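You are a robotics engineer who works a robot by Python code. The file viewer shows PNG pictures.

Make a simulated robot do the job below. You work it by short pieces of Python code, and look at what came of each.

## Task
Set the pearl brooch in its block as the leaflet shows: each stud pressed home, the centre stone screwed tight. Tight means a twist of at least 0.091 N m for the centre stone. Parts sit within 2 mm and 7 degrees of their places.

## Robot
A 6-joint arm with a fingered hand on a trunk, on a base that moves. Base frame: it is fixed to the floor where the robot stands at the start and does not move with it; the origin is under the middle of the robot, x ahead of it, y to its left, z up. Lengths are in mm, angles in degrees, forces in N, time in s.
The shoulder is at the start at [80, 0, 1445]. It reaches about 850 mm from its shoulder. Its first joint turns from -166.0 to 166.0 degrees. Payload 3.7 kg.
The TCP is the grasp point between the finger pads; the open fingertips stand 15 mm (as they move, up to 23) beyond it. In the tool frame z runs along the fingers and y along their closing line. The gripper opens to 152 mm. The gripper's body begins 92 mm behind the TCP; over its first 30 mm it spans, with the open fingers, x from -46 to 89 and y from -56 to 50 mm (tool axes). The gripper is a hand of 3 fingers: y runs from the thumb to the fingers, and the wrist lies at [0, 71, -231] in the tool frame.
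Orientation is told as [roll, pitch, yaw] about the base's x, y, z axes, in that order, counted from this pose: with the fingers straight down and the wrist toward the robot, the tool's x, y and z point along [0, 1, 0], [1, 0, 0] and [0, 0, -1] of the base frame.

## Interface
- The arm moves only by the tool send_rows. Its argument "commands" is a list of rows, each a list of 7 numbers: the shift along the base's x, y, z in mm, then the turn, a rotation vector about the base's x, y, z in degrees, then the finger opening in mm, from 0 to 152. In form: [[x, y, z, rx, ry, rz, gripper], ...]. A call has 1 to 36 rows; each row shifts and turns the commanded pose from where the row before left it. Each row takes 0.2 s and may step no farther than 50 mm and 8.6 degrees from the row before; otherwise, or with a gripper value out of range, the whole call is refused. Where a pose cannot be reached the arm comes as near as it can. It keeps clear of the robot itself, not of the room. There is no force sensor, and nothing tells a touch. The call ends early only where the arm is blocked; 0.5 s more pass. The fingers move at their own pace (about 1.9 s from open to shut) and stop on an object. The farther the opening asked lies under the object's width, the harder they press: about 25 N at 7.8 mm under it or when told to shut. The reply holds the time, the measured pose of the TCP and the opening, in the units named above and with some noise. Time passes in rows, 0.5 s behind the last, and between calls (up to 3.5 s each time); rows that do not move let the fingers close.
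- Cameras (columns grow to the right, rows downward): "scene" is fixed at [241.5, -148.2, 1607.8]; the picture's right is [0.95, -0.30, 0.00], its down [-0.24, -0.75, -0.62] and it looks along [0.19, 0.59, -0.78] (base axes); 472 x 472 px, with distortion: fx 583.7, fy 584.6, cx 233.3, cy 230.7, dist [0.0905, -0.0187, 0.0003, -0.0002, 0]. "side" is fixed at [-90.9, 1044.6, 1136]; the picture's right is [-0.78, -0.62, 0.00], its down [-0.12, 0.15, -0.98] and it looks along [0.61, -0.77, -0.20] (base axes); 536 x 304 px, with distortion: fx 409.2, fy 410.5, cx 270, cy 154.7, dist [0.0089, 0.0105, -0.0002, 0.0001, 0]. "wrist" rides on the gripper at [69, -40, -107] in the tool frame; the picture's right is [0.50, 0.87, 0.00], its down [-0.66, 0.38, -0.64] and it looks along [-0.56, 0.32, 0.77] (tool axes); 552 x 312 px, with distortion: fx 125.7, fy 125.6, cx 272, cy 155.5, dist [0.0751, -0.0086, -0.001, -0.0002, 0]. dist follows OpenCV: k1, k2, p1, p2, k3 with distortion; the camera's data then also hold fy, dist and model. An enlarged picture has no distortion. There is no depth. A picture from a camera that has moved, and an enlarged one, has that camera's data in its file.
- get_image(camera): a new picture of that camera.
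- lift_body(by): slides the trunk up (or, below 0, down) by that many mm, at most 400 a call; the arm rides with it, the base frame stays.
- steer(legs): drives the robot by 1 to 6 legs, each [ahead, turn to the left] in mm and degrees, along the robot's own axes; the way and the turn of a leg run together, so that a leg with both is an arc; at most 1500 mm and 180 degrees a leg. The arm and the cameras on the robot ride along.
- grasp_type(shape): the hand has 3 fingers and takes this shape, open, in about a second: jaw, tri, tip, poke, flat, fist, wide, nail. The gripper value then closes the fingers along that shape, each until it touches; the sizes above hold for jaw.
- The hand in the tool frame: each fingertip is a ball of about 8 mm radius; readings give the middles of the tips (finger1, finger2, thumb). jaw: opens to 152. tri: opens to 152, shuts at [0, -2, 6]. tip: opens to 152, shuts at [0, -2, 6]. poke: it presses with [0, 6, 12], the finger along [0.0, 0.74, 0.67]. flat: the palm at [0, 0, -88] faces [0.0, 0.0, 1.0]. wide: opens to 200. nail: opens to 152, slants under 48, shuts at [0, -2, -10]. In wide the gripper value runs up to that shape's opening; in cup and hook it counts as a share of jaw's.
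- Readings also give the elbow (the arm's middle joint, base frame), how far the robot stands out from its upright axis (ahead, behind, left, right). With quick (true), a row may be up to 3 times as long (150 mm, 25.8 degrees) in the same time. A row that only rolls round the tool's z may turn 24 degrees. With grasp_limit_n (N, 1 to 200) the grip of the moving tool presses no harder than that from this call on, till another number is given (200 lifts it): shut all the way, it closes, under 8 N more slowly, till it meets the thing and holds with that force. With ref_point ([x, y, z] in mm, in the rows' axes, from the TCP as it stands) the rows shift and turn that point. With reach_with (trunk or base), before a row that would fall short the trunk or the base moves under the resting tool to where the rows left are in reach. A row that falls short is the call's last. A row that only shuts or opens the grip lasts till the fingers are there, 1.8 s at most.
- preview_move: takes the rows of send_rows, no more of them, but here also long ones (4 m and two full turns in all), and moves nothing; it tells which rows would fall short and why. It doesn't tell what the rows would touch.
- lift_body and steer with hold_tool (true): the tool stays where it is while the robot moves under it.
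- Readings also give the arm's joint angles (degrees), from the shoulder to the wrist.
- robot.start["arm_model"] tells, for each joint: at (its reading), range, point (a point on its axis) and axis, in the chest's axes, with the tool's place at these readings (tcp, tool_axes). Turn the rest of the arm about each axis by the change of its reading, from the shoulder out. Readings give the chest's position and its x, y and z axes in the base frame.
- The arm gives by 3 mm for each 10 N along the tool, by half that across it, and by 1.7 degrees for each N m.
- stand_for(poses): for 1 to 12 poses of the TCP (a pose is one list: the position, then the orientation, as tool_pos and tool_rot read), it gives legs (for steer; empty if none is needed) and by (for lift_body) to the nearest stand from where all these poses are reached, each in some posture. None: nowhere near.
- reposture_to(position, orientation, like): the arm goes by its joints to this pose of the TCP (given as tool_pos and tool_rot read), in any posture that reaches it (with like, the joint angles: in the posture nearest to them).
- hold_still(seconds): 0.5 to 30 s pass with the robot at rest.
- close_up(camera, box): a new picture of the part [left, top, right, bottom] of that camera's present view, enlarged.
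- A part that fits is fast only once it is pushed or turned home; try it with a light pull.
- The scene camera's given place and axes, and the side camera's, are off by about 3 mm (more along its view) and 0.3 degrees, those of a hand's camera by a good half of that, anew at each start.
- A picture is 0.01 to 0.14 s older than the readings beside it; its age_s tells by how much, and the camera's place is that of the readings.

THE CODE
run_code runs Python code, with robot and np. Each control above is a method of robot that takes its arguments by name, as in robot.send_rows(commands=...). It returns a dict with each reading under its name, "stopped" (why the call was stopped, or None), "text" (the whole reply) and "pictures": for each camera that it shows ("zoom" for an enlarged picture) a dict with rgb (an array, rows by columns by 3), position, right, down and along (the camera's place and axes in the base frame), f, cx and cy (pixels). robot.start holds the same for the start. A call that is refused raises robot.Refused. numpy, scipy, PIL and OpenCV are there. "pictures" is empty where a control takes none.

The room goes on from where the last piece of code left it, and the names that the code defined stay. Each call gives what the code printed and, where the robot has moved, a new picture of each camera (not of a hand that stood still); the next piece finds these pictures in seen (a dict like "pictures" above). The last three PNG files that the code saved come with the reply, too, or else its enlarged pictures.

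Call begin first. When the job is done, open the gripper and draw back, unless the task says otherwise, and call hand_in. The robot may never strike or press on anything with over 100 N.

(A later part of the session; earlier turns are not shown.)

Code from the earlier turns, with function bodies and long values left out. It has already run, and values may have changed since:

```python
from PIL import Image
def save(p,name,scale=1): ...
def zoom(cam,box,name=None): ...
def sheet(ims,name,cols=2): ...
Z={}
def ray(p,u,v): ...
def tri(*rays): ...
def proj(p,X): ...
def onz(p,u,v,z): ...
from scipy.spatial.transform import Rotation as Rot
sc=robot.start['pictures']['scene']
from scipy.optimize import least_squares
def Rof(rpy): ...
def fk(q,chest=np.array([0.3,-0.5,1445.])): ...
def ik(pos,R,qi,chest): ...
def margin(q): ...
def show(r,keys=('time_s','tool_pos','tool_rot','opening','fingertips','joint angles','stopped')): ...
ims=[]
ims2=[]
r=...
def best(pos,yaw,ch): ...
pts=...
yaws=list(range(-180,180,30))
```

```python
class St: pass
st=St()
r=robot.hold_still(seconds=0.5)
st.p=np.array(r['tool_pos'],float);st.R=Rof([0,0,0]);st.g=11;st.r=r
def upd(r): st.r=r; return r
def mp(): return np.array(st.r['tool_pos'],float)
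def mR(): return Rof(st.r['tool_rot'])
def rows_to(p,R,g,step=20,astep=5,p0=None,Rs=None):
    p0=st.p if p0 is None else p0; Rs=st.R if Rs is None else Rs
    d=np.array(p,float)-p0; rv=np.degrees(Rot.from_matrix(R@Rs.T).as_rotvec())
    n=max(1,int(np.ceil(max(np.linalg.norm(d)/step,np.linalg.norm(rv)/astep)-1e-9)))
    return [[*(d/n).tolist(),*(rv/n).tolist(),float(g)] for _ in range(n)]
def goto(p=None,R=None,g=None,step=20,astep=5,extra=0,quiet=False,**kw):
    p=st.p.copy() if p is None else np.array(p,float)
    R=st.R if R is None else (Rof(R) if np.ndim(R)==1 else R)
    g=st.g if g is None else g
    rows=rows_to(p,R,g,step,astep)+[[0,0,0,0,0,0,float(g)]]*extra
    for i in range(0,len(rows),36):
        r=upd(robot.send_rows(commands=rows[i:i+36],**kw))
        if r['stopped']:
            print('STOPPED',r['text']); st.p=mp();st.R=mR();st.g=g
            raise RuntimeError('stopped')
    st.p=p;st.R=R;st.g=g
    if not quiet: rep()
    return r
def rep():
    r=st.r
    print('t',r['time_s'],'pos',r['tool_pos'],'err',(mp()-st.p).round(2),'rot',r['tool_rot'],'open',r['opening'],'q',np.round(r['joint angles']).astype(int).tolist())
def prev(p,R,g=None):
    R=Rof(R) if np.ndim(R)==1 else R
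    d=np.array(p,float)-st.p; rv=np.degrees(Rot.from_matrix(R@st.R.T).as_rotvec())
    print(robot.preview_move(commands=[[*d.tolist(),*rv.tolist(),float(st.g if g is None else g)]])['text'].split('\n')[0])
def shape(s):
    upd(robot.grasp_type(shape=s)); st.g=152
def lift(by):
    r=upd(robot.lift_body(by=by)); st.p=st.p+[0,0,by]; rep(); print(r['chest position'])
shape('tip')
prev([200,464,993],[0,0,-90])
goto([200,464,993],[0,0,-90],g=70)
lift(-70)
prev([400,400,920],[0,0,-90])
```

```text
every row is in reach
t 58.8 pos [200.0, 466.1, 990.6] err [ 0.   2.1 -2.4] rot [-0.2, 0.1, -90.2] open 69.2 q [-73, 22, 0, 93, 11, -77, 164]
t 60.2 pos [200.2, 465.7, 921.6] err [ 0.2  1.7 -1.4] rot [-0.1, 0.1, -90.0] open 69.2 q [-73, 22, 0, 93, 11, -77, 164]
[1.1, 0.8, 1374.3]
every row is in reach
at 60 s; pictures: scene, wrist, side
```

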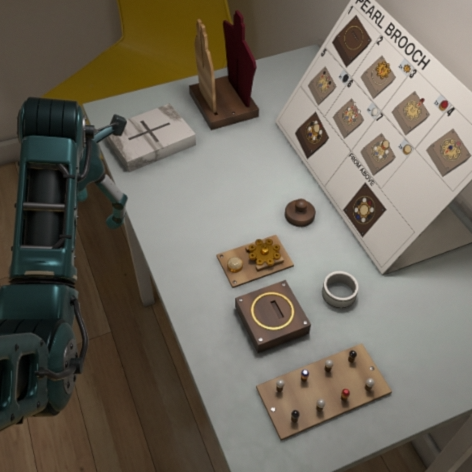

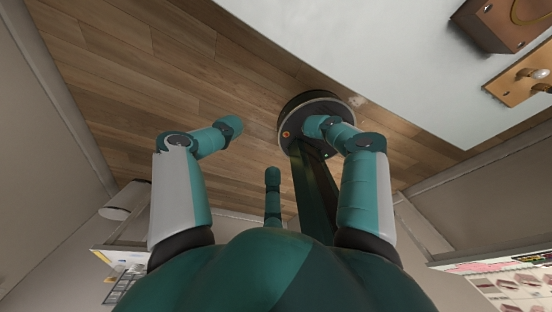

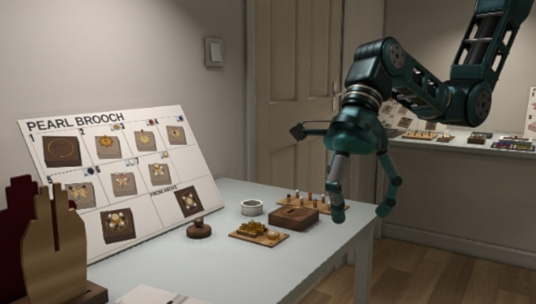

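```python
def settle(s=1.0):
    upd(robot.hold_still(seconds=s)); rep()
settle()
goto([420,370,900],g=80); settle()
prev([455,395,845],[0,0,-90])
def wproj(X,box=None):
    p=robot.get_image(camera='wrist')['pictures']['wrist']
    return p
import cv2
def dproj(p,X):
    d=np.array(X,float)-p['position'];z=d@p['along']
    x=(d@p['right'])/z;y=(d@p['down'])/z
    k=p.get('dist',np.zeros(5));r2=x*x+y*y;s=1+k[0]*r2+k[1]*r2*r2
    return np.array([p['cx']+p['f']*x*s,p['cy']+p.get('fy',p['f'])*y*s])
CAMS={'scene':robot.start['pictures']['scene'],'side':robot.start['pictures']['side']}
def look(cam,X,w):
    # enlarged picture about the point X, w = width of the box in pixels of the plain picture
    p=robot.get_image(camera='wrist')['pictures']['wrist'] if cam=='wrist' else CAMS[cam]
    u,v=dproj(p,X);H,W=p['rgb'].shape[:2]
    h=w*H/W if cam=='scene' else w*0.75
    l=int(round(np.clip(u-w/2,0,W-w)));t=int(round(np.clip(v-h/2,0,H-h)))
    r=robot.close_up(camera=cam,box=[l,t,l+int(w),t+int(h)])
    z=dict(r['pictures']['zoom']); z['cam']=cam
    z['tp']=np.array(r.get('tool_pos',st.r['tool_pos']),float);z['tr']=np.array(r.get('tool_rot',st.r['tool_rot']),float)
    return z
z=look('wrist',[472,400,805],100);print(z['rgb'].shape,{k:v for k,v in z.items() if k!='rgb'})
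save(z,'a.png',2)
```

```text
t 61.2 pos [200.1, 467.0, 920.7] err [ 0.1  3.  -2.3] rot [-0.2, 0.0, -90.0] open 69.2 q [-73, 22, 0, 93, 11, -77, 164]
t 64.3 pos [421.4, 371.4, 898.5] err [ 1.4  1.4 -1.5] rot [-0.2, 0.1, -90.0] open 79.5 q [-41, 28, 0, 78, 30, -79, 133]
t 65.3 pos [421.1, 371.5, 898.4] err [ 1.1  1.5 -1.6] rot [-0.2, 0.0, -90.0] open 79.5 q [-41, 28, 0, 78, 30, -79, 133]
every row is in reach
(315, 552, 3) {'position': array([ 491.1,  411. , 1006.4]), 'right': array([ 0.5 , -0.87, -0.  ]), 'down': array([-0.66, -0.38,  0.65]), 'along': array([-0.56, -0.32, -0.76]), 'f': 572.7, 'cx': 275.9, 'cy': 534.9, 'age_s': 0.053, 'cam': 'wrist', 'tp': array([421.1, 371.5, 898.4]), 'tr': array([ -0.2,   0. , -90. ])}
at 65 s; pictures: scene, wrist, side, a.png
```

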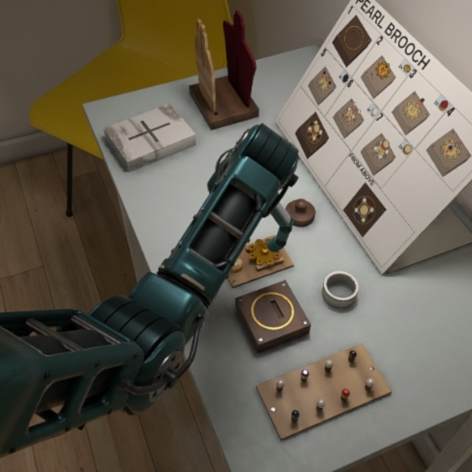

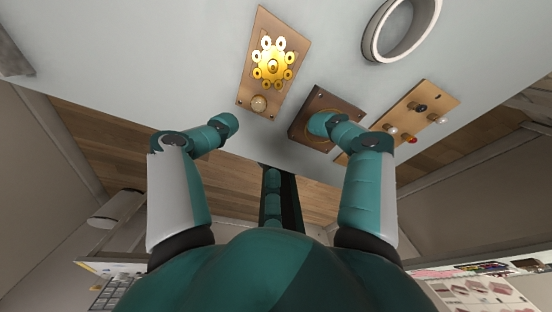

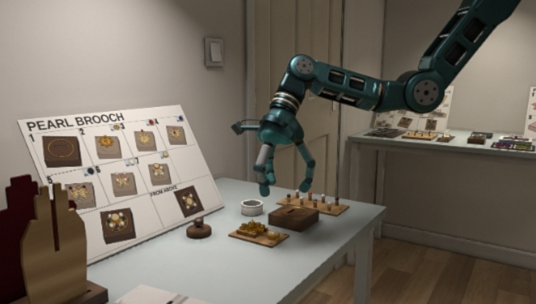

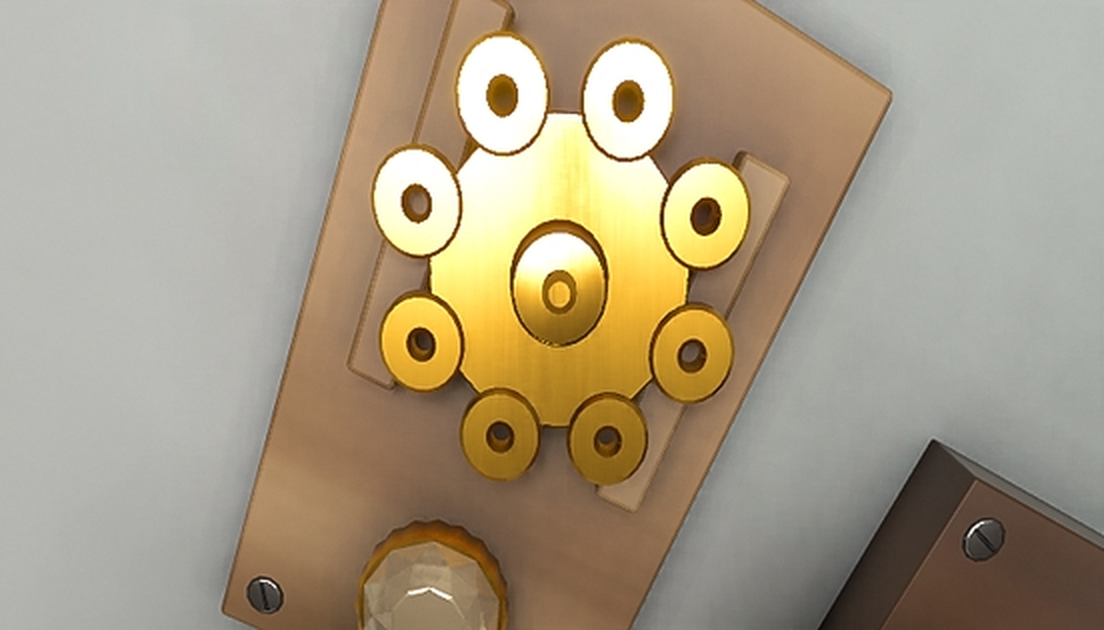

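```python
z=zoom('side',[232,218,272,241])
a=np.asarray(z['rgb']).astype(float)
a=255*(a/255)**0.6
Image.fromarray(a.astype(np.uint8)).resize((1072,616),Image.LANCZOS).save('a.png')
a=np.asarray(Z['frame']['rgb']).astype(float)
a=255*(a/255)**0.5
Image.fromarray(a.astype(np.uint8)).resize((944,944),Image.LANCZOS).save('b.png')
```

```text
at 65 s; pictures: a.png, b.png
```

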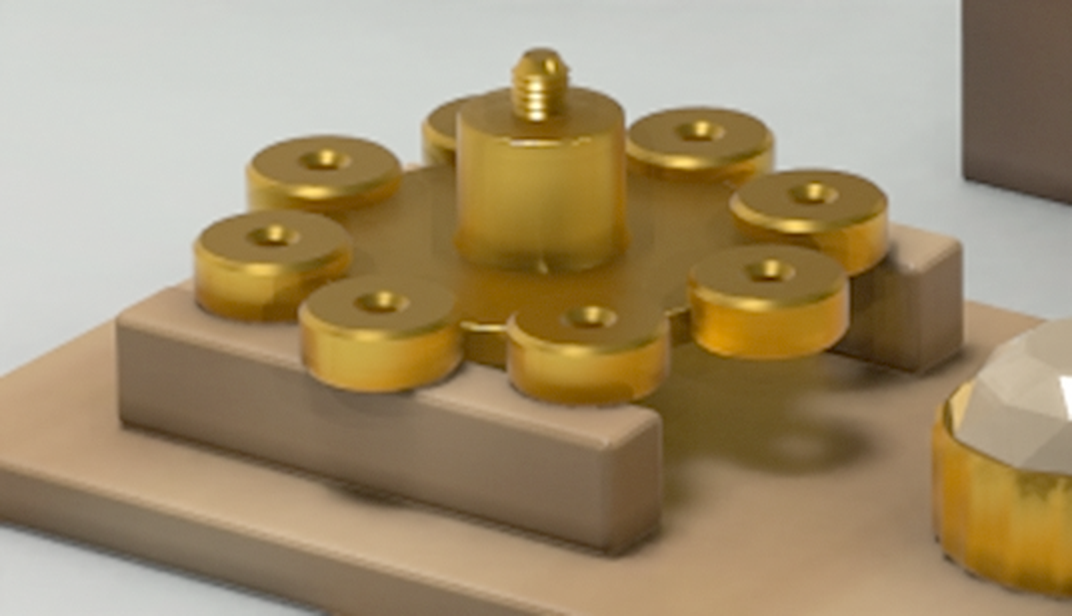

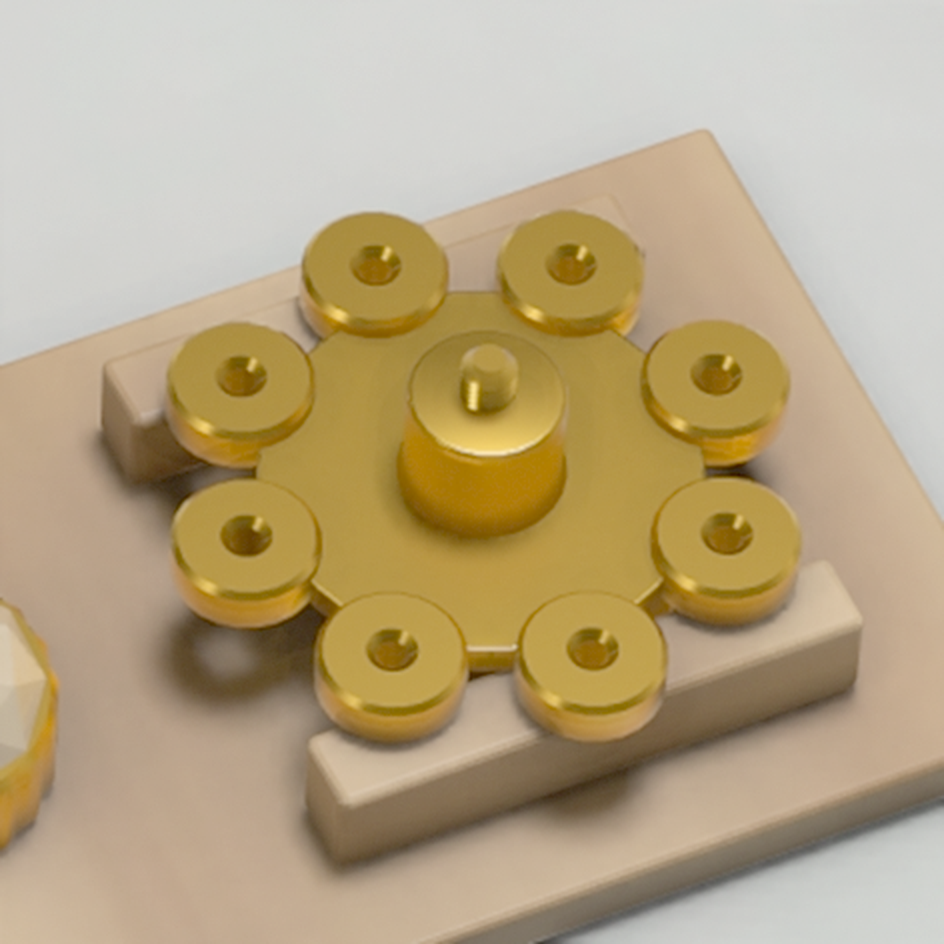

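```python
sd=CAMS['side']
print('corner',onz(sd,386,207,783), 'far leg foot',onz(sc,147,305,0))
o,d=ray(sd,362,290);print([ (o+d*t).round() for t in (1150,1200,1250,1300)])
print('       ',yaws)
for ch in ([40,270,1480],[40,270,1445],[80,270,1480],[0,270,1445]):
    print(ch)
    for n,p in pts.items():
        print('  ',n.ljust(8),[int(best(p,y,np.array(ch,float))[0]) for y in yaws])
save(zoom('side',[250,150,536,304]),'a.png',2)
save(robot.start['pictures']['wrist'],'b.png',2)
```

```text
corner [320.66  33.09 783.  ] far leg foot [271.61 858.1    0.  ]
[array([332., 131., 580.]), array([351.,  92., 556.]), array([369.,  52., 531.]), array([388.,  12., 507.])]
        [-180, -150, -120, -90, -60, -30, 0, 30, 60, 90, 120, 150]
[40, 270, 1480]
   block    [-3, 39, 45, 27, 13, 5, 3, 4, 12, 24, 42, 45]
   blockhi  [-4, 33, 36, 18, 3, -6, -10, -7, 1, 15, 33, 38]
   frame    [30, 11, 56, 44, 30, 13, -99, -99, -99, 27, 38, 56]
   stone    [35, 7, 56, 43, 27, 17, 12, 12, 14, 21, 34, 53]
   s1       [41, 49, 31, 19, 12, 11, 12, 17, 28, 45, 49, -1]
   s2       [17, 47, 28, -99, -99, -99, -99, -99, -99, 20, 44, 28]
   s2hi     [11, 51, 37, 24, -99, -99, -99, -99, 22, 34, 50, 20]
[40, 270, 1445]
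   block    [-4, 35, 39, 20, 6, -3, -6, -4, 4, 18, 36, 40]
   blockhi  [-4, 29, 30, 12, -3, -14, -18, -15, -5, 9, 27, 35]
   frame    [25, 8, 50, 37, 21, 11, 8, 8, 10, 17, 31, 49]
   stone    [30, 5, 50, 37, 20, 7, 1, 0, 3, 13, 28, 47]
   s1       [35, 43, 24, 10, 2, -1, 0, 8, 21, 39, 43, -2]
   s2       [13, 55, 42, 26, -99, -99, -99, -99, 15, 39, 55, 22]
   s2hi     [9, 46, 30, 15, 6, 6, 6, 6, 13, 27, 44, 17]
[80, 270, 1480]
   block    [-3, 40, 44, 25, 10, 1, -1, 0, 8, 22, 40, 47]
   blockhi  [-3, 34, 35, 16, 0, -9, -13, -10, -1, 13, 32, 40]
   frame    [34, 6, 54, 42, 26, 16, 12, 11, 13, 20, 34, 52]
   stone    [41, 1, 53, 43, 26, 13, 7, 5, 8, 16, 30, 49]
   s1       [46, 45, 27, 14, 6, 4, 6, 14, 27, 46, 45, -7]
   s2       [18, 60, 44, 29, -99, -99, -99, -99, 25, 42, 59, 24]
   s2hi     [13, 50, 32, 17, 7, 4, 4, 7, 16, 30, 48, 18]
[0, 270, 1445]
   block    [-4, 34, 41, 23, 9, 1, 0, 1, 8, 21, 38, 39]
   blockhi  [-5, 29, 32, 14, 0, -10, -14, -11, -1, 12, 29, 34]
   frame    [22, 12, 53, 39, 26, -99, -99, -99, -99, 25, 36, 53]
   stone    [26, 9, 52, 38, 22, 12, 7, 7, 9, 18, 32, 50]
   s1       [31, 47, 29, 15, 8, 6, 7, 12, 23, 39, 46, 2]
   s2       [12, 46, 25, -99, -99, -99, -99, -99, -99, -99, 43, 26]
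   s2hi     [8, 47, 35, 24, -99, -99, -99, -99, 23, 32, 47, 19]
at 65 s; pictures: a.png, b.png
```

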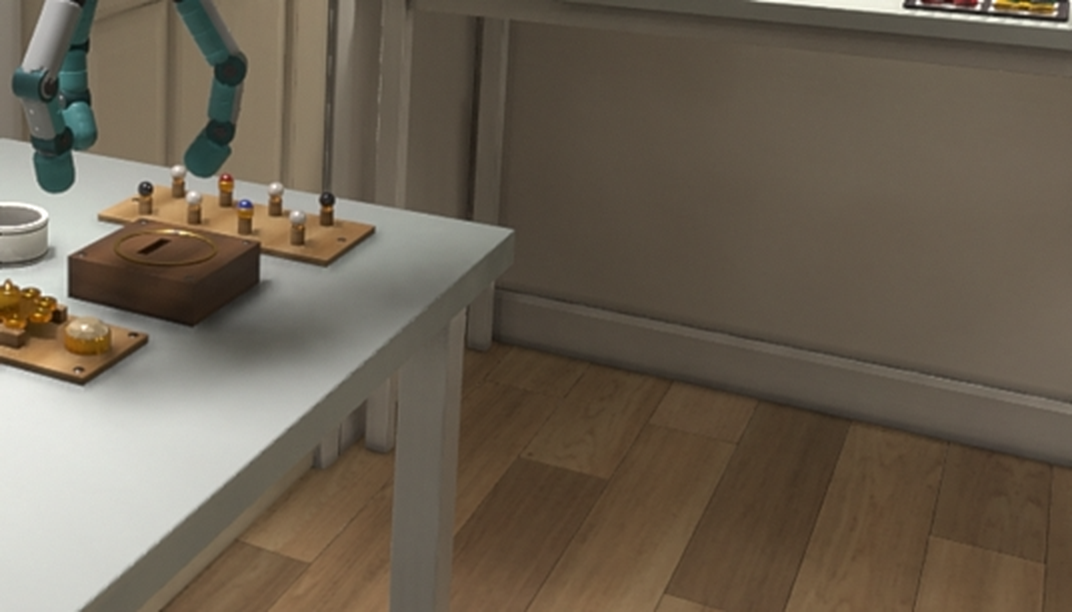

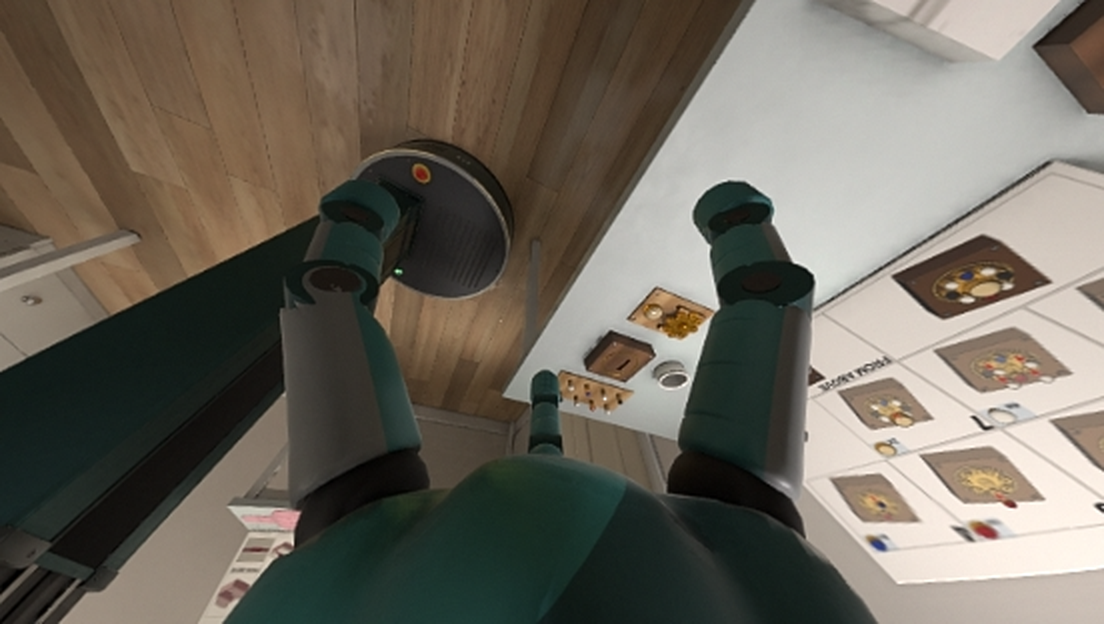

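```python
lift(100)
r=upd(robot.steer(legs=[[0,81.5],[272,0],[0,-81.5]],hold_tool=True))
print(r['text'])
```

```text
t 67.0 pos [420.2, 370.9, 997.4] err [ 0.2  0.9 -2.6] rot [-0.2, 0.0, -90.0] open 79.5 q [-41, 28, 0, 78, 30, -79, 133]
[1.0, 0.5, 1473.7]
time_s: 95.4
tool_pos: [418.5, 376.8, 999.4]
tool_rot: [0.1, -0.2, -89.2]
opening: 79.5
shape: tip
fingertips: [[41.8, 23.4, 6.2], [-41.8, 23.6, 6.2], [0.0, -48.7, 5.9]]
joint angles: [-9.7, 1.8, 0.0, 117.2, 41.7, -107.3, 114.6]
elbow: [175.4, 271.3, 1136.8]
trunk travel left (down, up): [-834.0, 6.0]
robot x, y, heading: [53.2, 264.4, -1.7]
stands out: [459.0, 268.0, 304.0, 304.0]
chest position: [51.2, 266.0, 1474.0]
chest axes: [[0.9997, -0.0258, 0.0], [0.0258, 0.9997, -0.0001], [0.0, 0.0001, 1.0]]
at 95 s; pictures: scene, wrist, side
```

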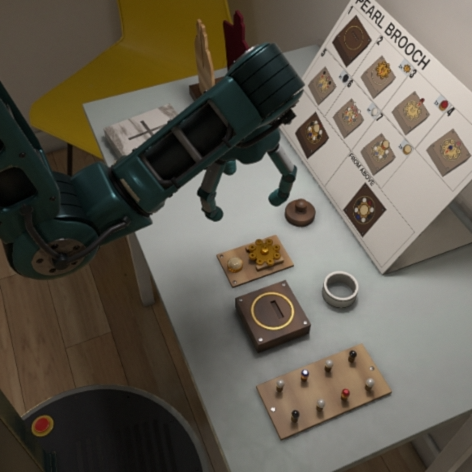

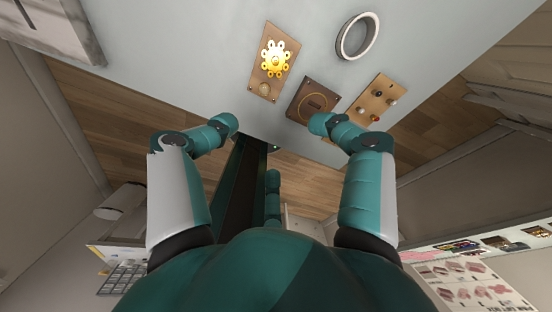

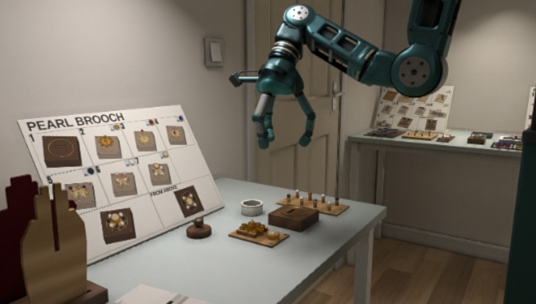

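```python
settle()
st.p=mp();st.R=mR()
V=[]
def snap(X,w,tag):
    z=look('wrist',X,w);z['tag']=tag;V.append(z);return z
for p,rpy in [([444,282,880],[0,0,-115]),([444,282,850],[0,0,-115]),([420,270,850],[0,0,-150]),([444,300,850],[0,0,-70]),([444,282,850],[0,0,-30])]:
    goto(p,rpy,g=150,quiet=True);settle(1.0)
    snap([444,282,810],130,'block')
sheet([v['rgb'] for v in V],'a.png',2)
```

```text
t 96.4 pos [418.4, 376.9, 999.4] err [-1.6  6.9 -0.6] rot [0.1, -0.1, -89.2] open 79.5 q [-10, 2, 0, 117, 42, -107, 115]
t 99.5 pos [443.4, 281.8, 879.6] err [-0.6 -0.2 -0.4] rot [0.0, 0.0, -115.1] open 147.9 q [8, -2, 0, 95, 39, -82, 104]
t 101.3 pos [444.0, 280.6, 849.7] err [ 0.  -1.4 -0.3] rot [0.0, 0.0, -115.1] open 147.9 q [8, -1, 0, 88, 39, -77, 100]
t 104.0 pos [421.1, 269.3, 851.7] err [ 1.1 -0.7  1.7] rot [0.0, 0.0, -149.8] open 147.9 q [6, -11, 0, 97, 28, -57, 133]
t 108.6 pos [445.3, 300.8, 850.5] err [1.3 0.8 0.5] rot [0.2, 0.0, -70.2] open 147.9 q [4, 8, 0, 77, 36, -101, 67]
t 111.3 pos [445.9, 285.7, 847.6] err [ 1.9  3.7 -2.4] rot [0.3, 0.0, -35.1] open 147.9 q [2, 14, 0, 67, 22, -115, 35]
at 111 s; pictures: scene, wrist, side, a.png
```

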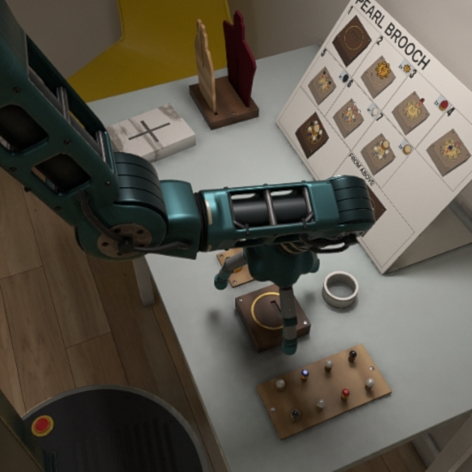

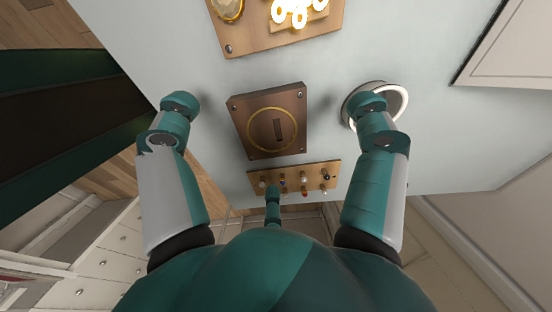

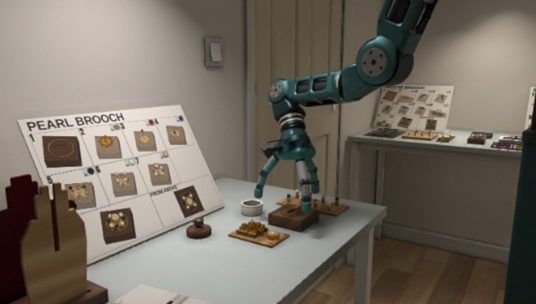

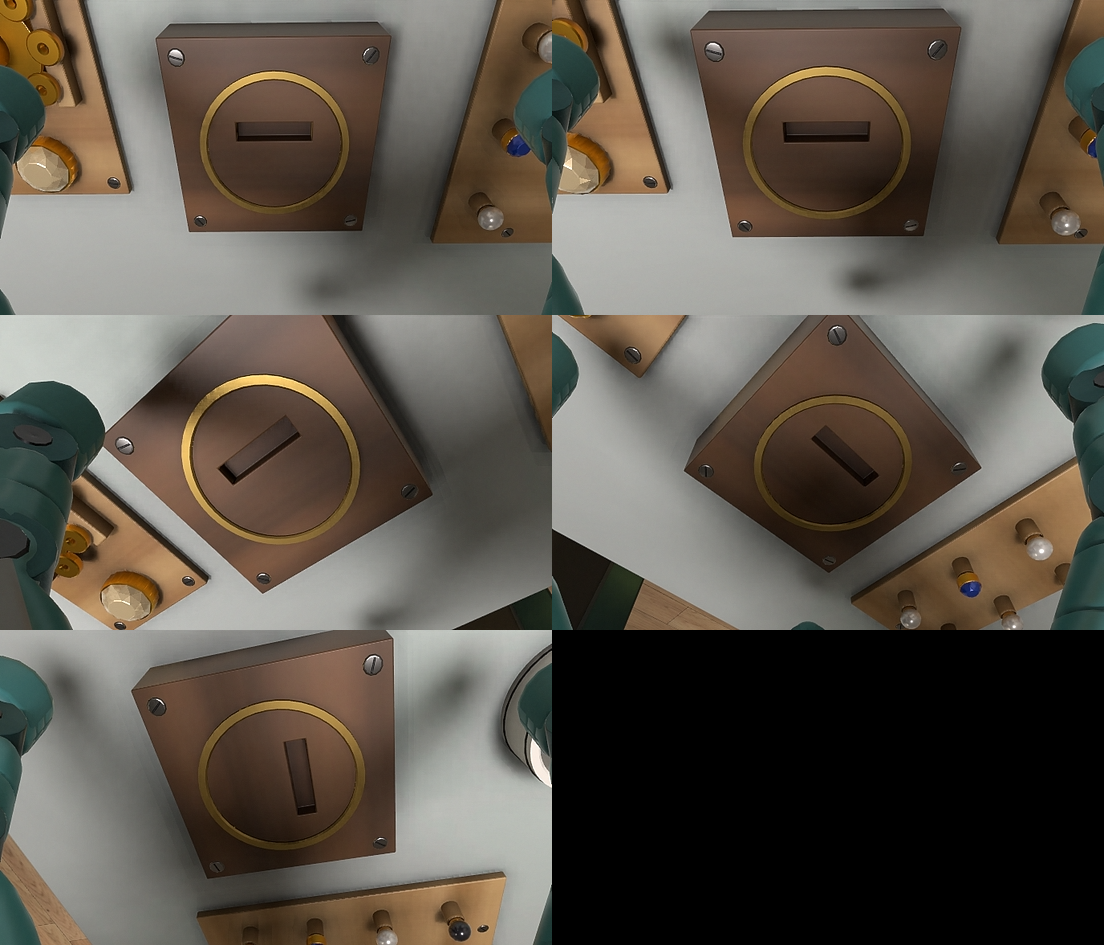

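```python
st.p=mp();st.R=mR()
def goto(p=None,R=None,g=None,step=20,astep=5,extra=0,quiet=True,**kw):
    p=st.p.copy() if p is None else np.array(p,float)
    R=st.R if R is None else (Rof(R) if np.ndim(R)==1 else R)
    g=st.g if g is None else g
    rows=rows_to(p,R,g,step,astep)+[[0,0,0,0,0,0,float(g)]]*extra
    for i in range(0,len(rows),36):
        r=upd(robot.send_rows(commands=rows[i:i+36],**kw))
        if r['stopped'] or 'short' in r['text']:
            print('STOPPED',r['text']); st.p=mp();st.R=mR();st.g=g
            raise RuntimeError('stopped')
    st.p=p;st.R=R;st.g=g
    if not quiet: rep()
    return r
n0=len(V)
for p,rpy,X,w,tag in [([444,282,850],[0,0,-90],[444,282,810],130,'block'),([400,260,845],[0,0,-115],[444,282,810],150,'block'),([480,270,850],[0,0,-115],[444,282,810],120,'block'),
    ([460,390,850],[0,0,-115],[460,398,805],110,'frame'),([472,400,845],[0,0,-145],[460,398,805],110,'frame'),([460,400,850],[0,0,-80],[460,398,805],110,'frame')]:
    goto(p,rpy,g=150);settle(1.0)
    snap(X,w,tag)
sheet([v['rgb'] for v in V[n0:]],'a.png',2)
```

```text
t 114.8 pos [442.6, 281.6, 849.5] err [-1.4 -0.4 -0.5] rot [-0.5, 0.0, -89.9] open 147.9 q [8, 4, 0, 82, 39, -93, 80]
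t 117.2 pos [398.2, 260.1, 845.1] err [-1.8  0.1  0.1] rot [-0.3, -0.4, -114.9] open 147.9 q [14, -8, 0, 93, 40, -81, 94]
t 119.7 pos [479.2, 269.0, 851.4] err [-0.8 -1.   1.4] rot [-0.3, -0.3, -115.0] open 147.9 q [9, 5, 0, 80, 39, -78, 98]
t 122.6 pos [458.5, 390.2, 851.3] err [-1.5  0.2  1.3] rot [-0.3, -0.3, -115.0] open 147.9 q [-13, 2, 0, 85, 35, -65, 118]
t 125.2 pos [470.6, 399.0, 845.7] err [-1.4 -1.   0.7] rot [-0.2, -0.1, -144.5] open 147.9 q [-20, 1, 0, 84, 15, -48, 157]
t 129.2 pos [460.1, 399.1, 850.8] err [ 0.1 -0.9  0.8] rot [-0.2, 0.1, -79.7] open 147.9 q [-12, 10, 0, 75, 40, -86, 87]
at 129 s; pictures: scene, wrist, side, a.png
```

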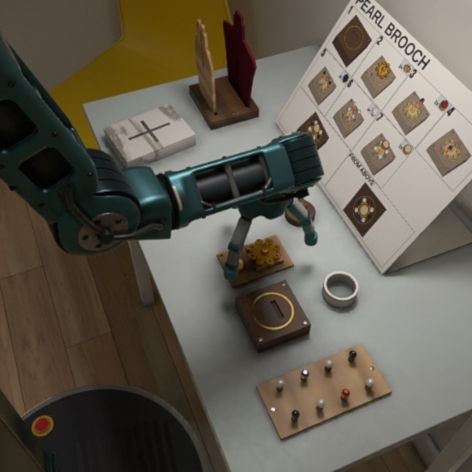

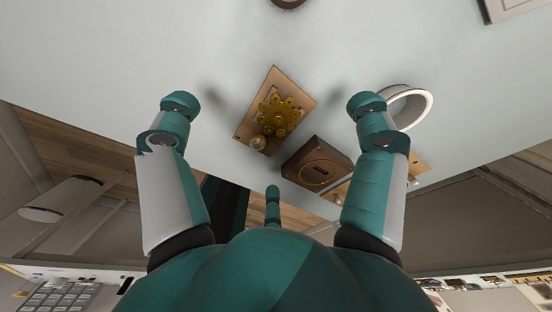

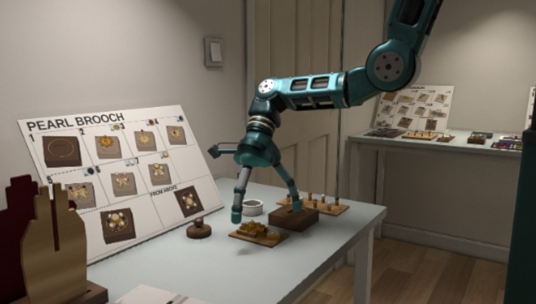

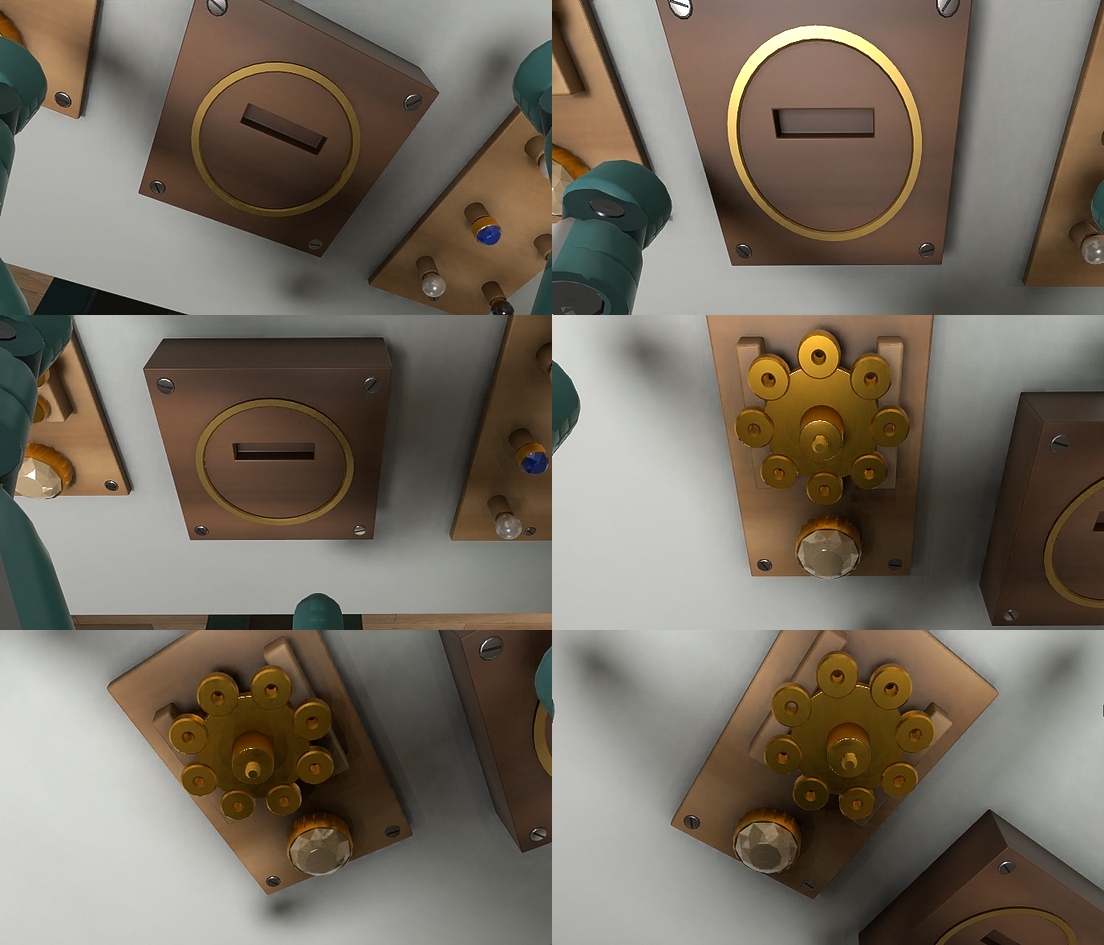

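```python
for v in V[:3]+V[-2:]:
    R=Rof(v['tr']);print(R.T@(v['position']-v['tp']),R.T@v['along'],R.T@v['right'])
def ortho(p,C,half,res=0.05,hy=None):
    hy=half if hy is None else hy
    xs=np.arange(-half,half+1e-6,res);ys=np.arange(hy,-hy-1e-6,-res)
    X,Y=np.meshgrid(xs,ys)
    P=np.stack([X+C[0],Y+C[1],np.full_like(X,C[2])],-1)-p['position']
    z=P@p['along'];u=p['cx']+p['f']*(P@p['right'])/z;v=p['cy']+p['f']*(P@p['down'])/z
    return cv2.remap(np.asarray(p['rgb']).astype(np.uint8),u.astype(np.float32),v.astype(np.float32),cv2.INTER_CUBIC),X+C[0],Y+C[1]
# rough clicks (sheet coordinates)
clicks={0:dict(A=(201,221),B=(176,57),C=(371,55),D=(350,221),F=(114,182)),
1:dict(A=(744-552,226),B=(714-552,51),C=(937-552,49),D=(911-552,225),F=(650-552,182)),
2:dict(A=(264,578-315),B=(124,445-315),D=(409,492-315),F=(188,581-315)),
3:dict(A=(706-552,471-315),B=(837-552,335-315),C=(959-552,467-315),D=(828-552,561-315),F=(632-552,355-315)),
4:dict(A=(157,706-630),B=(373,664-630),C=(380,843-630),D=(216,867-630)),
5:dict(A=(157,187),C=(412,102),D=(315,244),F=(63,100)),
6:dict(A=(743-552,250),D=(926-552,249)),
7:dict(A=(202,530-315),B=(165,385-315),C=(370,385-315),D=(360,530-315),F=(111,485-315)),
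8:dict(E=(764-552,565-315),F=(895-552,565-315),B=(1059-552,443-315),A=(1011-552,615-315)),
9:dict(E=(273,881-630),F=(393,831-630),B=(491,648-630),A=(538,833-630)),
10:dict(E=(692-552,822-630),F=(810-552,884-630),B=(1006-552,867-630))}
obs=[(V[i],k,uv) for i,c in clicks.items() for k,uv in c.items()]
for k in 'ABCDEF':
    print(k,tri(*[ray(p,*uv) for p,kk,uv in obs if kk==k]))
```

```text
[  70.38  -40.48 -106.2 ] [-0.56  0.32  0.77] [ 0.5   0.87 -0.  ]
[  69.26  -42.16 -106.5 ] [-0.56  0.32  0.76] [ 0.5   0.87 -0.  ]
[  69.65  -39.76 -105.5 ] [-0.56  0.32  0.77] [ 0.5   0.87 -0.  ]
[  69.57  -42.42 -106.72] [-0.56  0.32  0.76] [ 0.5   0.87 -0.  ]
[  69.85  -39.87 -106.78] [-0.56  0.32  0.76] [0.5  0.87 0.  ]
A (array([403.77, 316.36, 808.17]), [0.4, 1.06, 0.7, 1.32, 1.33, 0.79, 0.65, 1.02, 1.14, 1.29])
B (array([479.13, 323.69, 808.18]), [0.5, 0.49, 1.04, 1.34, 1.34, 0.83, 1.12, 1.06, 0.68])
C (array([486.92, 249.18, 810.34]), [0.67, 0.57, 0.22, 0.31, 0.78, 0.39])
D (array([411.74, 241.56, 810.04]), [0.16, 0.71, 1.04, 0.96, 0.33, 1.12, 0.56, 0.89])
E (array([405.3 , 422.87, 788.23]), [0.64, 0.2, 0.45])
F (array([409.01, 365.06, 785.88]), [0.69, 0.55, 0.8, 1.04, 0.56, 0.89, 1.07, 0.96, 0.84])
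at 129 s; pictures: none, as the robot has not moved
```

```python
def camR(p): 
    M=np.array([p['right'],p['down'],p['along']],float).T
    U,_,Vt=np.linalg.svd(M);return U@Vt
def withpose(p,pos,M):
    q=dict(p);q['position']=pos;q['right'],q['down'],q['along']=M.T;return q
Mt=Rot.from_matrix([Rof(v['tr']).T@camR(v) for v in V]).mean().as_matrix()
pt=np.mean([Rof(v['tr']).T@(v['position']-v['tp']) for v in V],0)
for v in V:
    R=Rof(v['tr']);print((v['position']-v['tp']-R@pt).round(2),np.degrees(Rot.from_matrix(camR(v)@(R@Mt).T).as_rotvec()).round(2))
def corrA(p,c):
    M=camR(p);return withpose(p,p['position']+M@c[:3],M@Rot.from_rotvec(np.radians(c[3:6])).as_matrix())
def corrB(p,c):
    R=Rof(p['tr']);M=R@Mt;return withpose(p,p['tp']+R@pt+M@c[:3],M@Rot.from_rotvec(np.radians(c[3:6])).as_matrix())
names='ABCDEF'
X0=np.array([tri(*[ray(p,*uv) for p,kk,uv in obs if kk==k])[0] for k in names])
for corr in (corrA,corrB):
    def f(x):
        c=x[:6];P=x[6:].reshape(-1,3);res=[]
        for p,k,uv in obs:
            o,d=ray(corr(p,c),*uv);res.append(np.cross(P[names.index(k)]-o,d))
        return np.r_[np.concatenate(res),c[:3]*0.05,c[3:]*0.5]
    s=least_squares(f,np.r_[np.zeros(6),X0.ravel()])
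    print(s.x[:6],np.sqrt(np.mean(s.fun[:-6]**2)*3));print(s.x[6:].reshape(-1,3))
```

```text
[ 0.91  0.14 -0.45] [-0.01 -0.03  0.09]
[ 0.61  2.14 -0.15] [-0.01 -0.   -0.01]
[-0.15 -0.13 -1.15] [-0.1   0.02 -0.05]
[ 0.89 -1.55  0.8 ] [-0.01  0.22  0.  ]
[ 0.19 -1.47  1.08] [-0.02 -0.03  0.03]
[ 0.53 -0.08  0.76] [ 0.   -0.17  0.01]
[-0.28 -0.57 -0.21] [ 0.15 -0.01 -0.05]
[-0.52 -1.06 -1.38] [-0.05  0.03  0.05]
[-0.42 -0.06  0.52] [-0.03 -0.04  0.09]
[1.98 1.46 0.06] [-0.01  0.   -0.05]
[ 0.25 -0.05  0.12] [-0.03  0.05 -0.11]
[ 0.98 -0.25 -3.83 -0.38 -0.35 -0.16] 0.6434505255830726
[[404.28 316.95 810.52]
 [480.18 324.14 810.19]
 [487.72 248.96 811.17]
 [411.64 241.31 811.31]
 [404.21 423.72 788.87]
 [409.96 365.85 789.04]]
[-2.5  -8.35  9.55 -0.07  0.32 -0.04] 0.805857686136116
[[403.15 317.85 795.81]
 [478.38 325.37 795.51]
 [485.38 249.97 795.3 ]
 [410.36 242.86 796.42]
 [403.04 423.76 773.59]
 [408.61 366.19 773.98]]
at 129 s; pictures: none, as the robot has not moved
```

```python
cmd=[([444,282,880],-115),([444,282,850],-115),([420,270,850],-150),([444,300,850],-70),None,([444,282,850],-90),([400,260,845],-115),([480,270,850],-115),([460,390,850],-115),([472,400,845],-145),([460,400,850],-80)]
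for v,c in zip(V,cmd):
    if c: 
        v['cp']=np.array(c[0],float);v['cR']=Rof([0,0,c[1]])
        print((v['tp']-v['cp']).round(2),(v['position']-v['cR']@pt-v['cp']).round(2))
for k in range(5):
    r=upd(robot.hold_still(seconds=0.5)); w=robot.get_image(camera='wrist')
    print(r['tool_pos'],r['tool_rot'],w['pictures']['wrist']['position'],r['chest position'],r['joint angles'],w.get('tool_pos'))
for k in range(3):
    r=upd(robot.send_rows(commands=[[0,0,0,0,0,0,150]])); w=r['pictures'].get('wrist')
    print(r['tool_pos'],r['tool_rot'],w['position'] if w else None,r['chest position'],r['joint angles'])
```

```text
[-0.6 -0.2 -0.4] [ 0.32 -0.19 -0.85]
[ 0.  -1.4 -0.3] [ 0.62  0.61 -0.45]
[ 1.1 -0.7  1.7] [ 1.09 -0.59  0.55]
[1.3 0.8 0.5] [ 2.05 -1.06  1.55]
[-1.4 -0.4 -0.5] [-0.01 -0.36 -0.35]
[-1.8  0.1  0.1] [-1.28  0.11 -0.75]
[-0.8 -1.   1.4] [-0.58 -1.79 -0.55]
[-1.5  0.2  1.3] [-1.18  0.41  1.25]
[-1.4 -1.   0.7] [1.24 0.9  0.45]
[ 0.1 -0.9  0.8] [ 0.48 -0.74  0.75]
[460.0, 399.1, 850.8] [-0.2, 0.1, -79.7] [522.  450.6 957.4] [51.7, 266.5, 1473.6] [-12.1, 9.6, 0.0, 74.6, 40.3, -85.5, 86.9] None
[460.0, 399.1, 850.8] [-0.2, 0.1, -79.7] [522.  450.6 957.4] [51.6, 266.5, 1473.6] [-12.1, 9.6, 0.0, 74.6, 40.3, -85.5, 86.9] None
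[460.0, 399.1, 850.8] [-0.2, 0.1, -79.7] [522.  450.6 957.4] [51.7, 266.5, 1473.6] [-12.1, 9.6, 0.0, 74.6, 40.3, -85.5, 86.9] None
[460.0, 399.1, 850.8] [-0.2, 0.1, -79.7] [522.  450.6 957.4] [51.7, 266.5, 1473.6] [-12.1, 9.6, 0.0, 74.6, 40.3, -85.5, 86.9] None
[460.0, 399.1, 850.8] [-0.2, 0.1, -79.7] [522.  450.6 957.4] [51.7, 266.5, 1473.6] [-12.1, 9.6, 0.0, 74.6, 40.3, -85.5, 86.9] None
[460.0, 399.1, 850.8] [-0.2, 0.1, -79.7] None [51.7, 266.5, 1473.6] [-12.1, 9.6, 0.0, 74.6, 40.3, -85.5, 86.9]
[460.0, 399.1, 850.8] [-0.2, 0.1, -79.7] None [51.7, 266.5, 1473.6] [-12.1, 9.6, 0.0, 74.6, 40.3, -85.5, 86.9]
[460.0, 399.1, 850.8] [-0.2, 0.1, -79.7] None [51.7, 266.5, 1473.6] [-12.1, 9.6, 0.0, 74.6, 40.3, -85.5, 86.9]
at 133 s; pictures: scene, wrist, side
```

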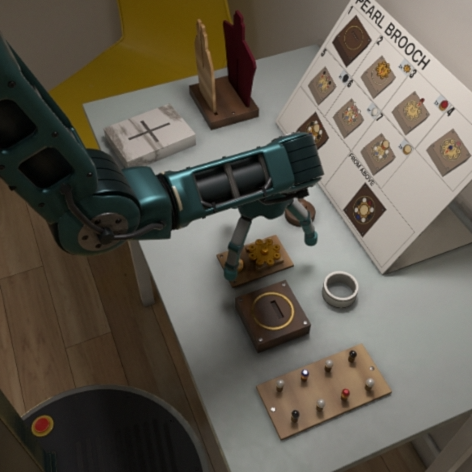

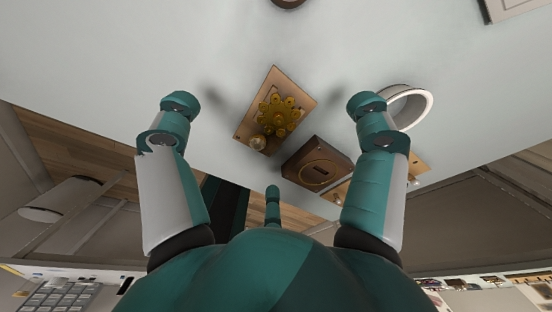

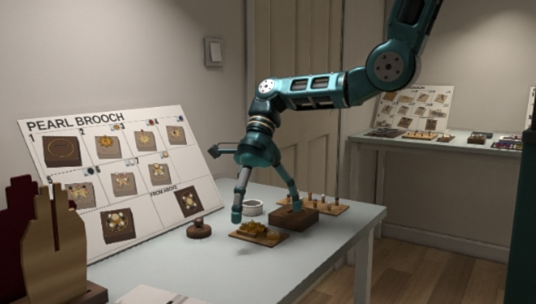

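```python
cA=np.array([0.98,-0.25,-3.83,-0.38,-0.35,-0.16])
def grid(im,X,Y,step=10):
    im=im.copy()
    xs=X[0];ys=Y[:,0]
    for x in np.arange(np.ceil(xs[0]/step)*step,xs[-1],step):
        j=int(np.argmin(abs(xs-x)));cv2.line(im,(j,0),(j,8),(255,255,255),1);cv2.putText(im,str(int(x)),(j-12,20),0,0.4,(0,255,255),1)
    for y in np.arange(np.ceil(ys[-1]/step)*step,ys[0],step):
        i=int(np.argmin(abs(ys-y)));cv2.line(im,(0,i),(8,i),(255,255,255),1);cv2.putText(im,str(int(y)),(10,i+4),0,0.4,(0,255,255),1)
    return im
im,X,Y=ortho(corrA(V[1],cA),[446,283,810.3],52,0.1);Image.fromarray(grid(im,X,Y)).save('a.png')
im,X,Y=ortho(corrA(V[8],cA),[474,401,802],35,0.07);Image.fromarray(grid(im,X,Y)).save('b.png')
```

```text
at 133 s; pictures: a.png, b.png
```

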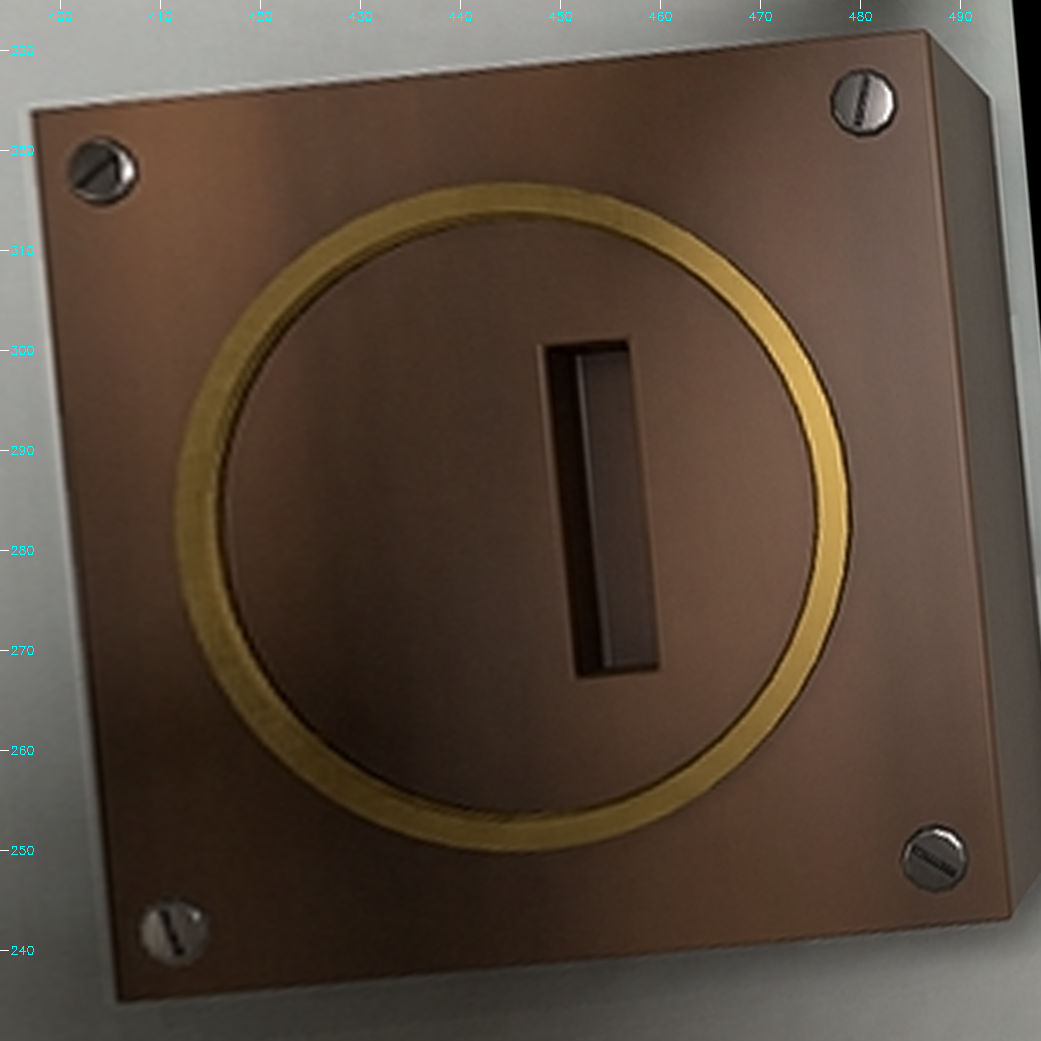

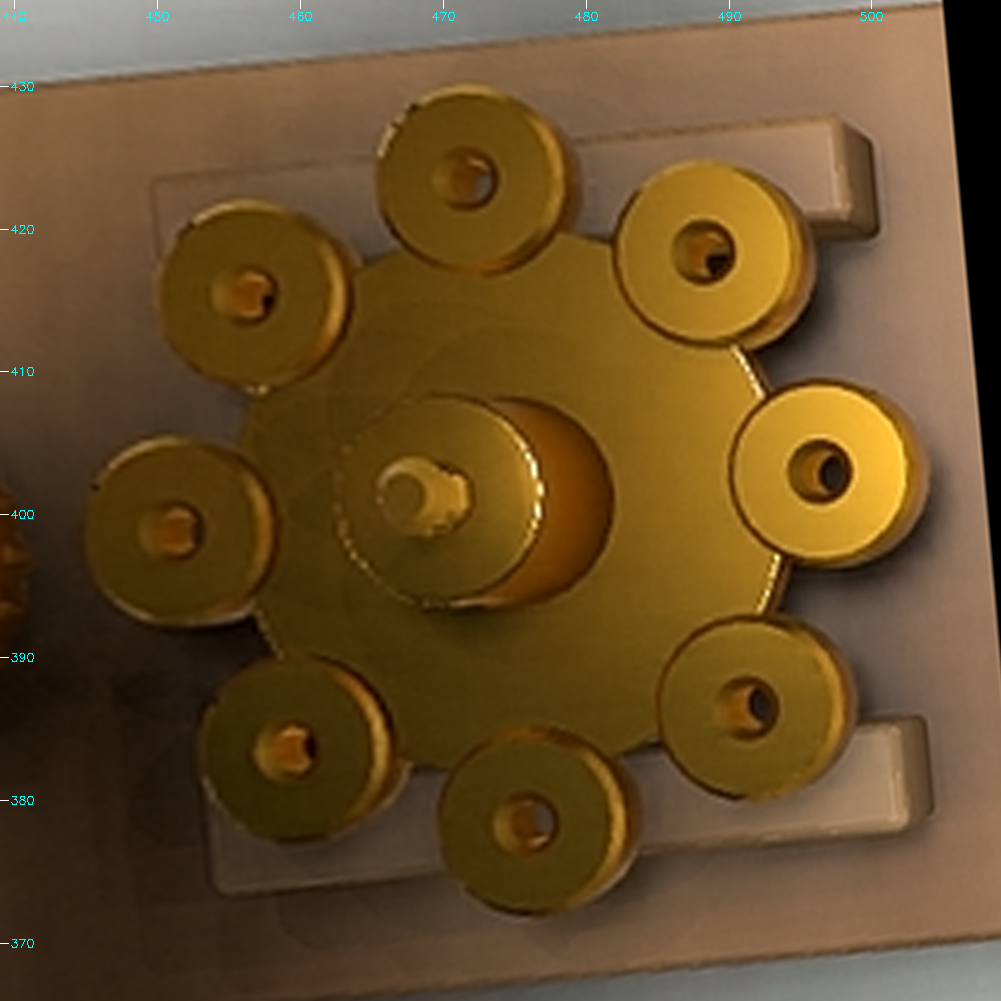

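```python
from scipy import ndimage as ndi
from scipy.optimize import minimize
def circ_find(p,C,radii,search=1.2,res=0.06,sig=0.15,wts=None):
    rmax=max(radii);im,X,Y=ortho(p,C,rmax+search+1,res)
    I=np.sqrt(im.astype(float)+4)
    gx=np.stack([ndi.gaussian_filter(I[...,c],sig/res,order=(0,1)) for c in range(3)],-1)
    gy=-np.stack([ndi.gaussian_filter(I[...,c],sig/res,order=(1,0)) for c in range(3)],-1)
    th=np.linspace(0,2*np.pi,72,endpoint=False);c,s=np.cos(th),np.sin(th)
    n=im.shape[0];x0=X[0,0];y0=Y[0,0]
    def score(d):
        t=0
        for k,r in enumerate(radii):
            j=(C[0]+d[0]+r*c-x0)/res;i=(y0-(C[1]+d[1]+r*s))/res
            g=np.stack([ndi.map_coordinates(gx[...,q],[i,j],order=1)*c+ndi.map_coordinates(gy[...,q],[i,j],order=1)*s for q in range(3)],-1)
            t+=np.mean(np.sqrt(np.linalg.norm(g,axis=1)))*(wts[k] if wts else 1)
        return t
    gs=np.arange(-search,search+1e-6,0.2)
    b=max(((score((a,bb)),a,bb) for a in gs for bb in gs))
    o=minimize(lambda d:-score(d),b[1:],method='Nelder-Mead',options=dict(xatol=0.005,fatol=1e-5,initial_simplex=np.array([b[1:],(b[1]+.1,b[2]),(b[1],b[2]+.1)])))
    Pn=np.array([C[0]+o.x[0],C[1]+o.x[1],C[2]])
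    return Pn,-o.fun,im
def patch(p,Pn,radii,half=4,res=0.05):
    im,X,Y=ortho(p,Pn,half,res);im=(255*(im/255.)**0.7).astype(np.uint8);c=im.shape[0]//2
    for r in radii:
        for t in np.linspace(0,2*np.pi,24,endpoint=False): cv2.circle(im,(int(round(c+r/res*np.cos(t))),int(round(c+r/res*np.sin(t)))),1,(0,255,0),-1)
    return im
# fixed-camera clicks
fobs=[(Z['block'],'A',(58,142)),(Z['block'],'B',(294,57)),(Z['block'],'C',(412,265)),(Z['block'],'D',(167,359)),
(Z['sblock'],'A',(308,187)),(Z['sblock'],'B',(91,139)),(Z['sblock'],'C',(216,72)),(Z['sblock'],'D',(425,115)),
(Z['stone'],'E',(80,130)),(Z['stone'],'F',(220,407)),(Z['sframe'],'E',(351,243)),(Z['sframe'],'F',(461,173))]
for k in Z: Z[k]['cam']='side' if k in('sframe','sblock','sstuds','smisc') else 'scene'
hobs=[];ims=[]
for v in V[8:11]:
    p=corrA(v,cA)
    for k in range(8):
        a=np.radians(5.5+45*k);C=np.array([473.8+22.6*np.cos(a),400.9+22.6*np.sin(a),802])
        Pn,sc_,_=circ_find(p,C,[2.15],search=1.8)
        hobs.append((v,'H%d'%k,proj(p,Pn)));ims.append(patch(p,Pn,[2.15],3.4))
sheet(ims,'a.png',8)
```

```text
at 133 s; pictures: a.png
```

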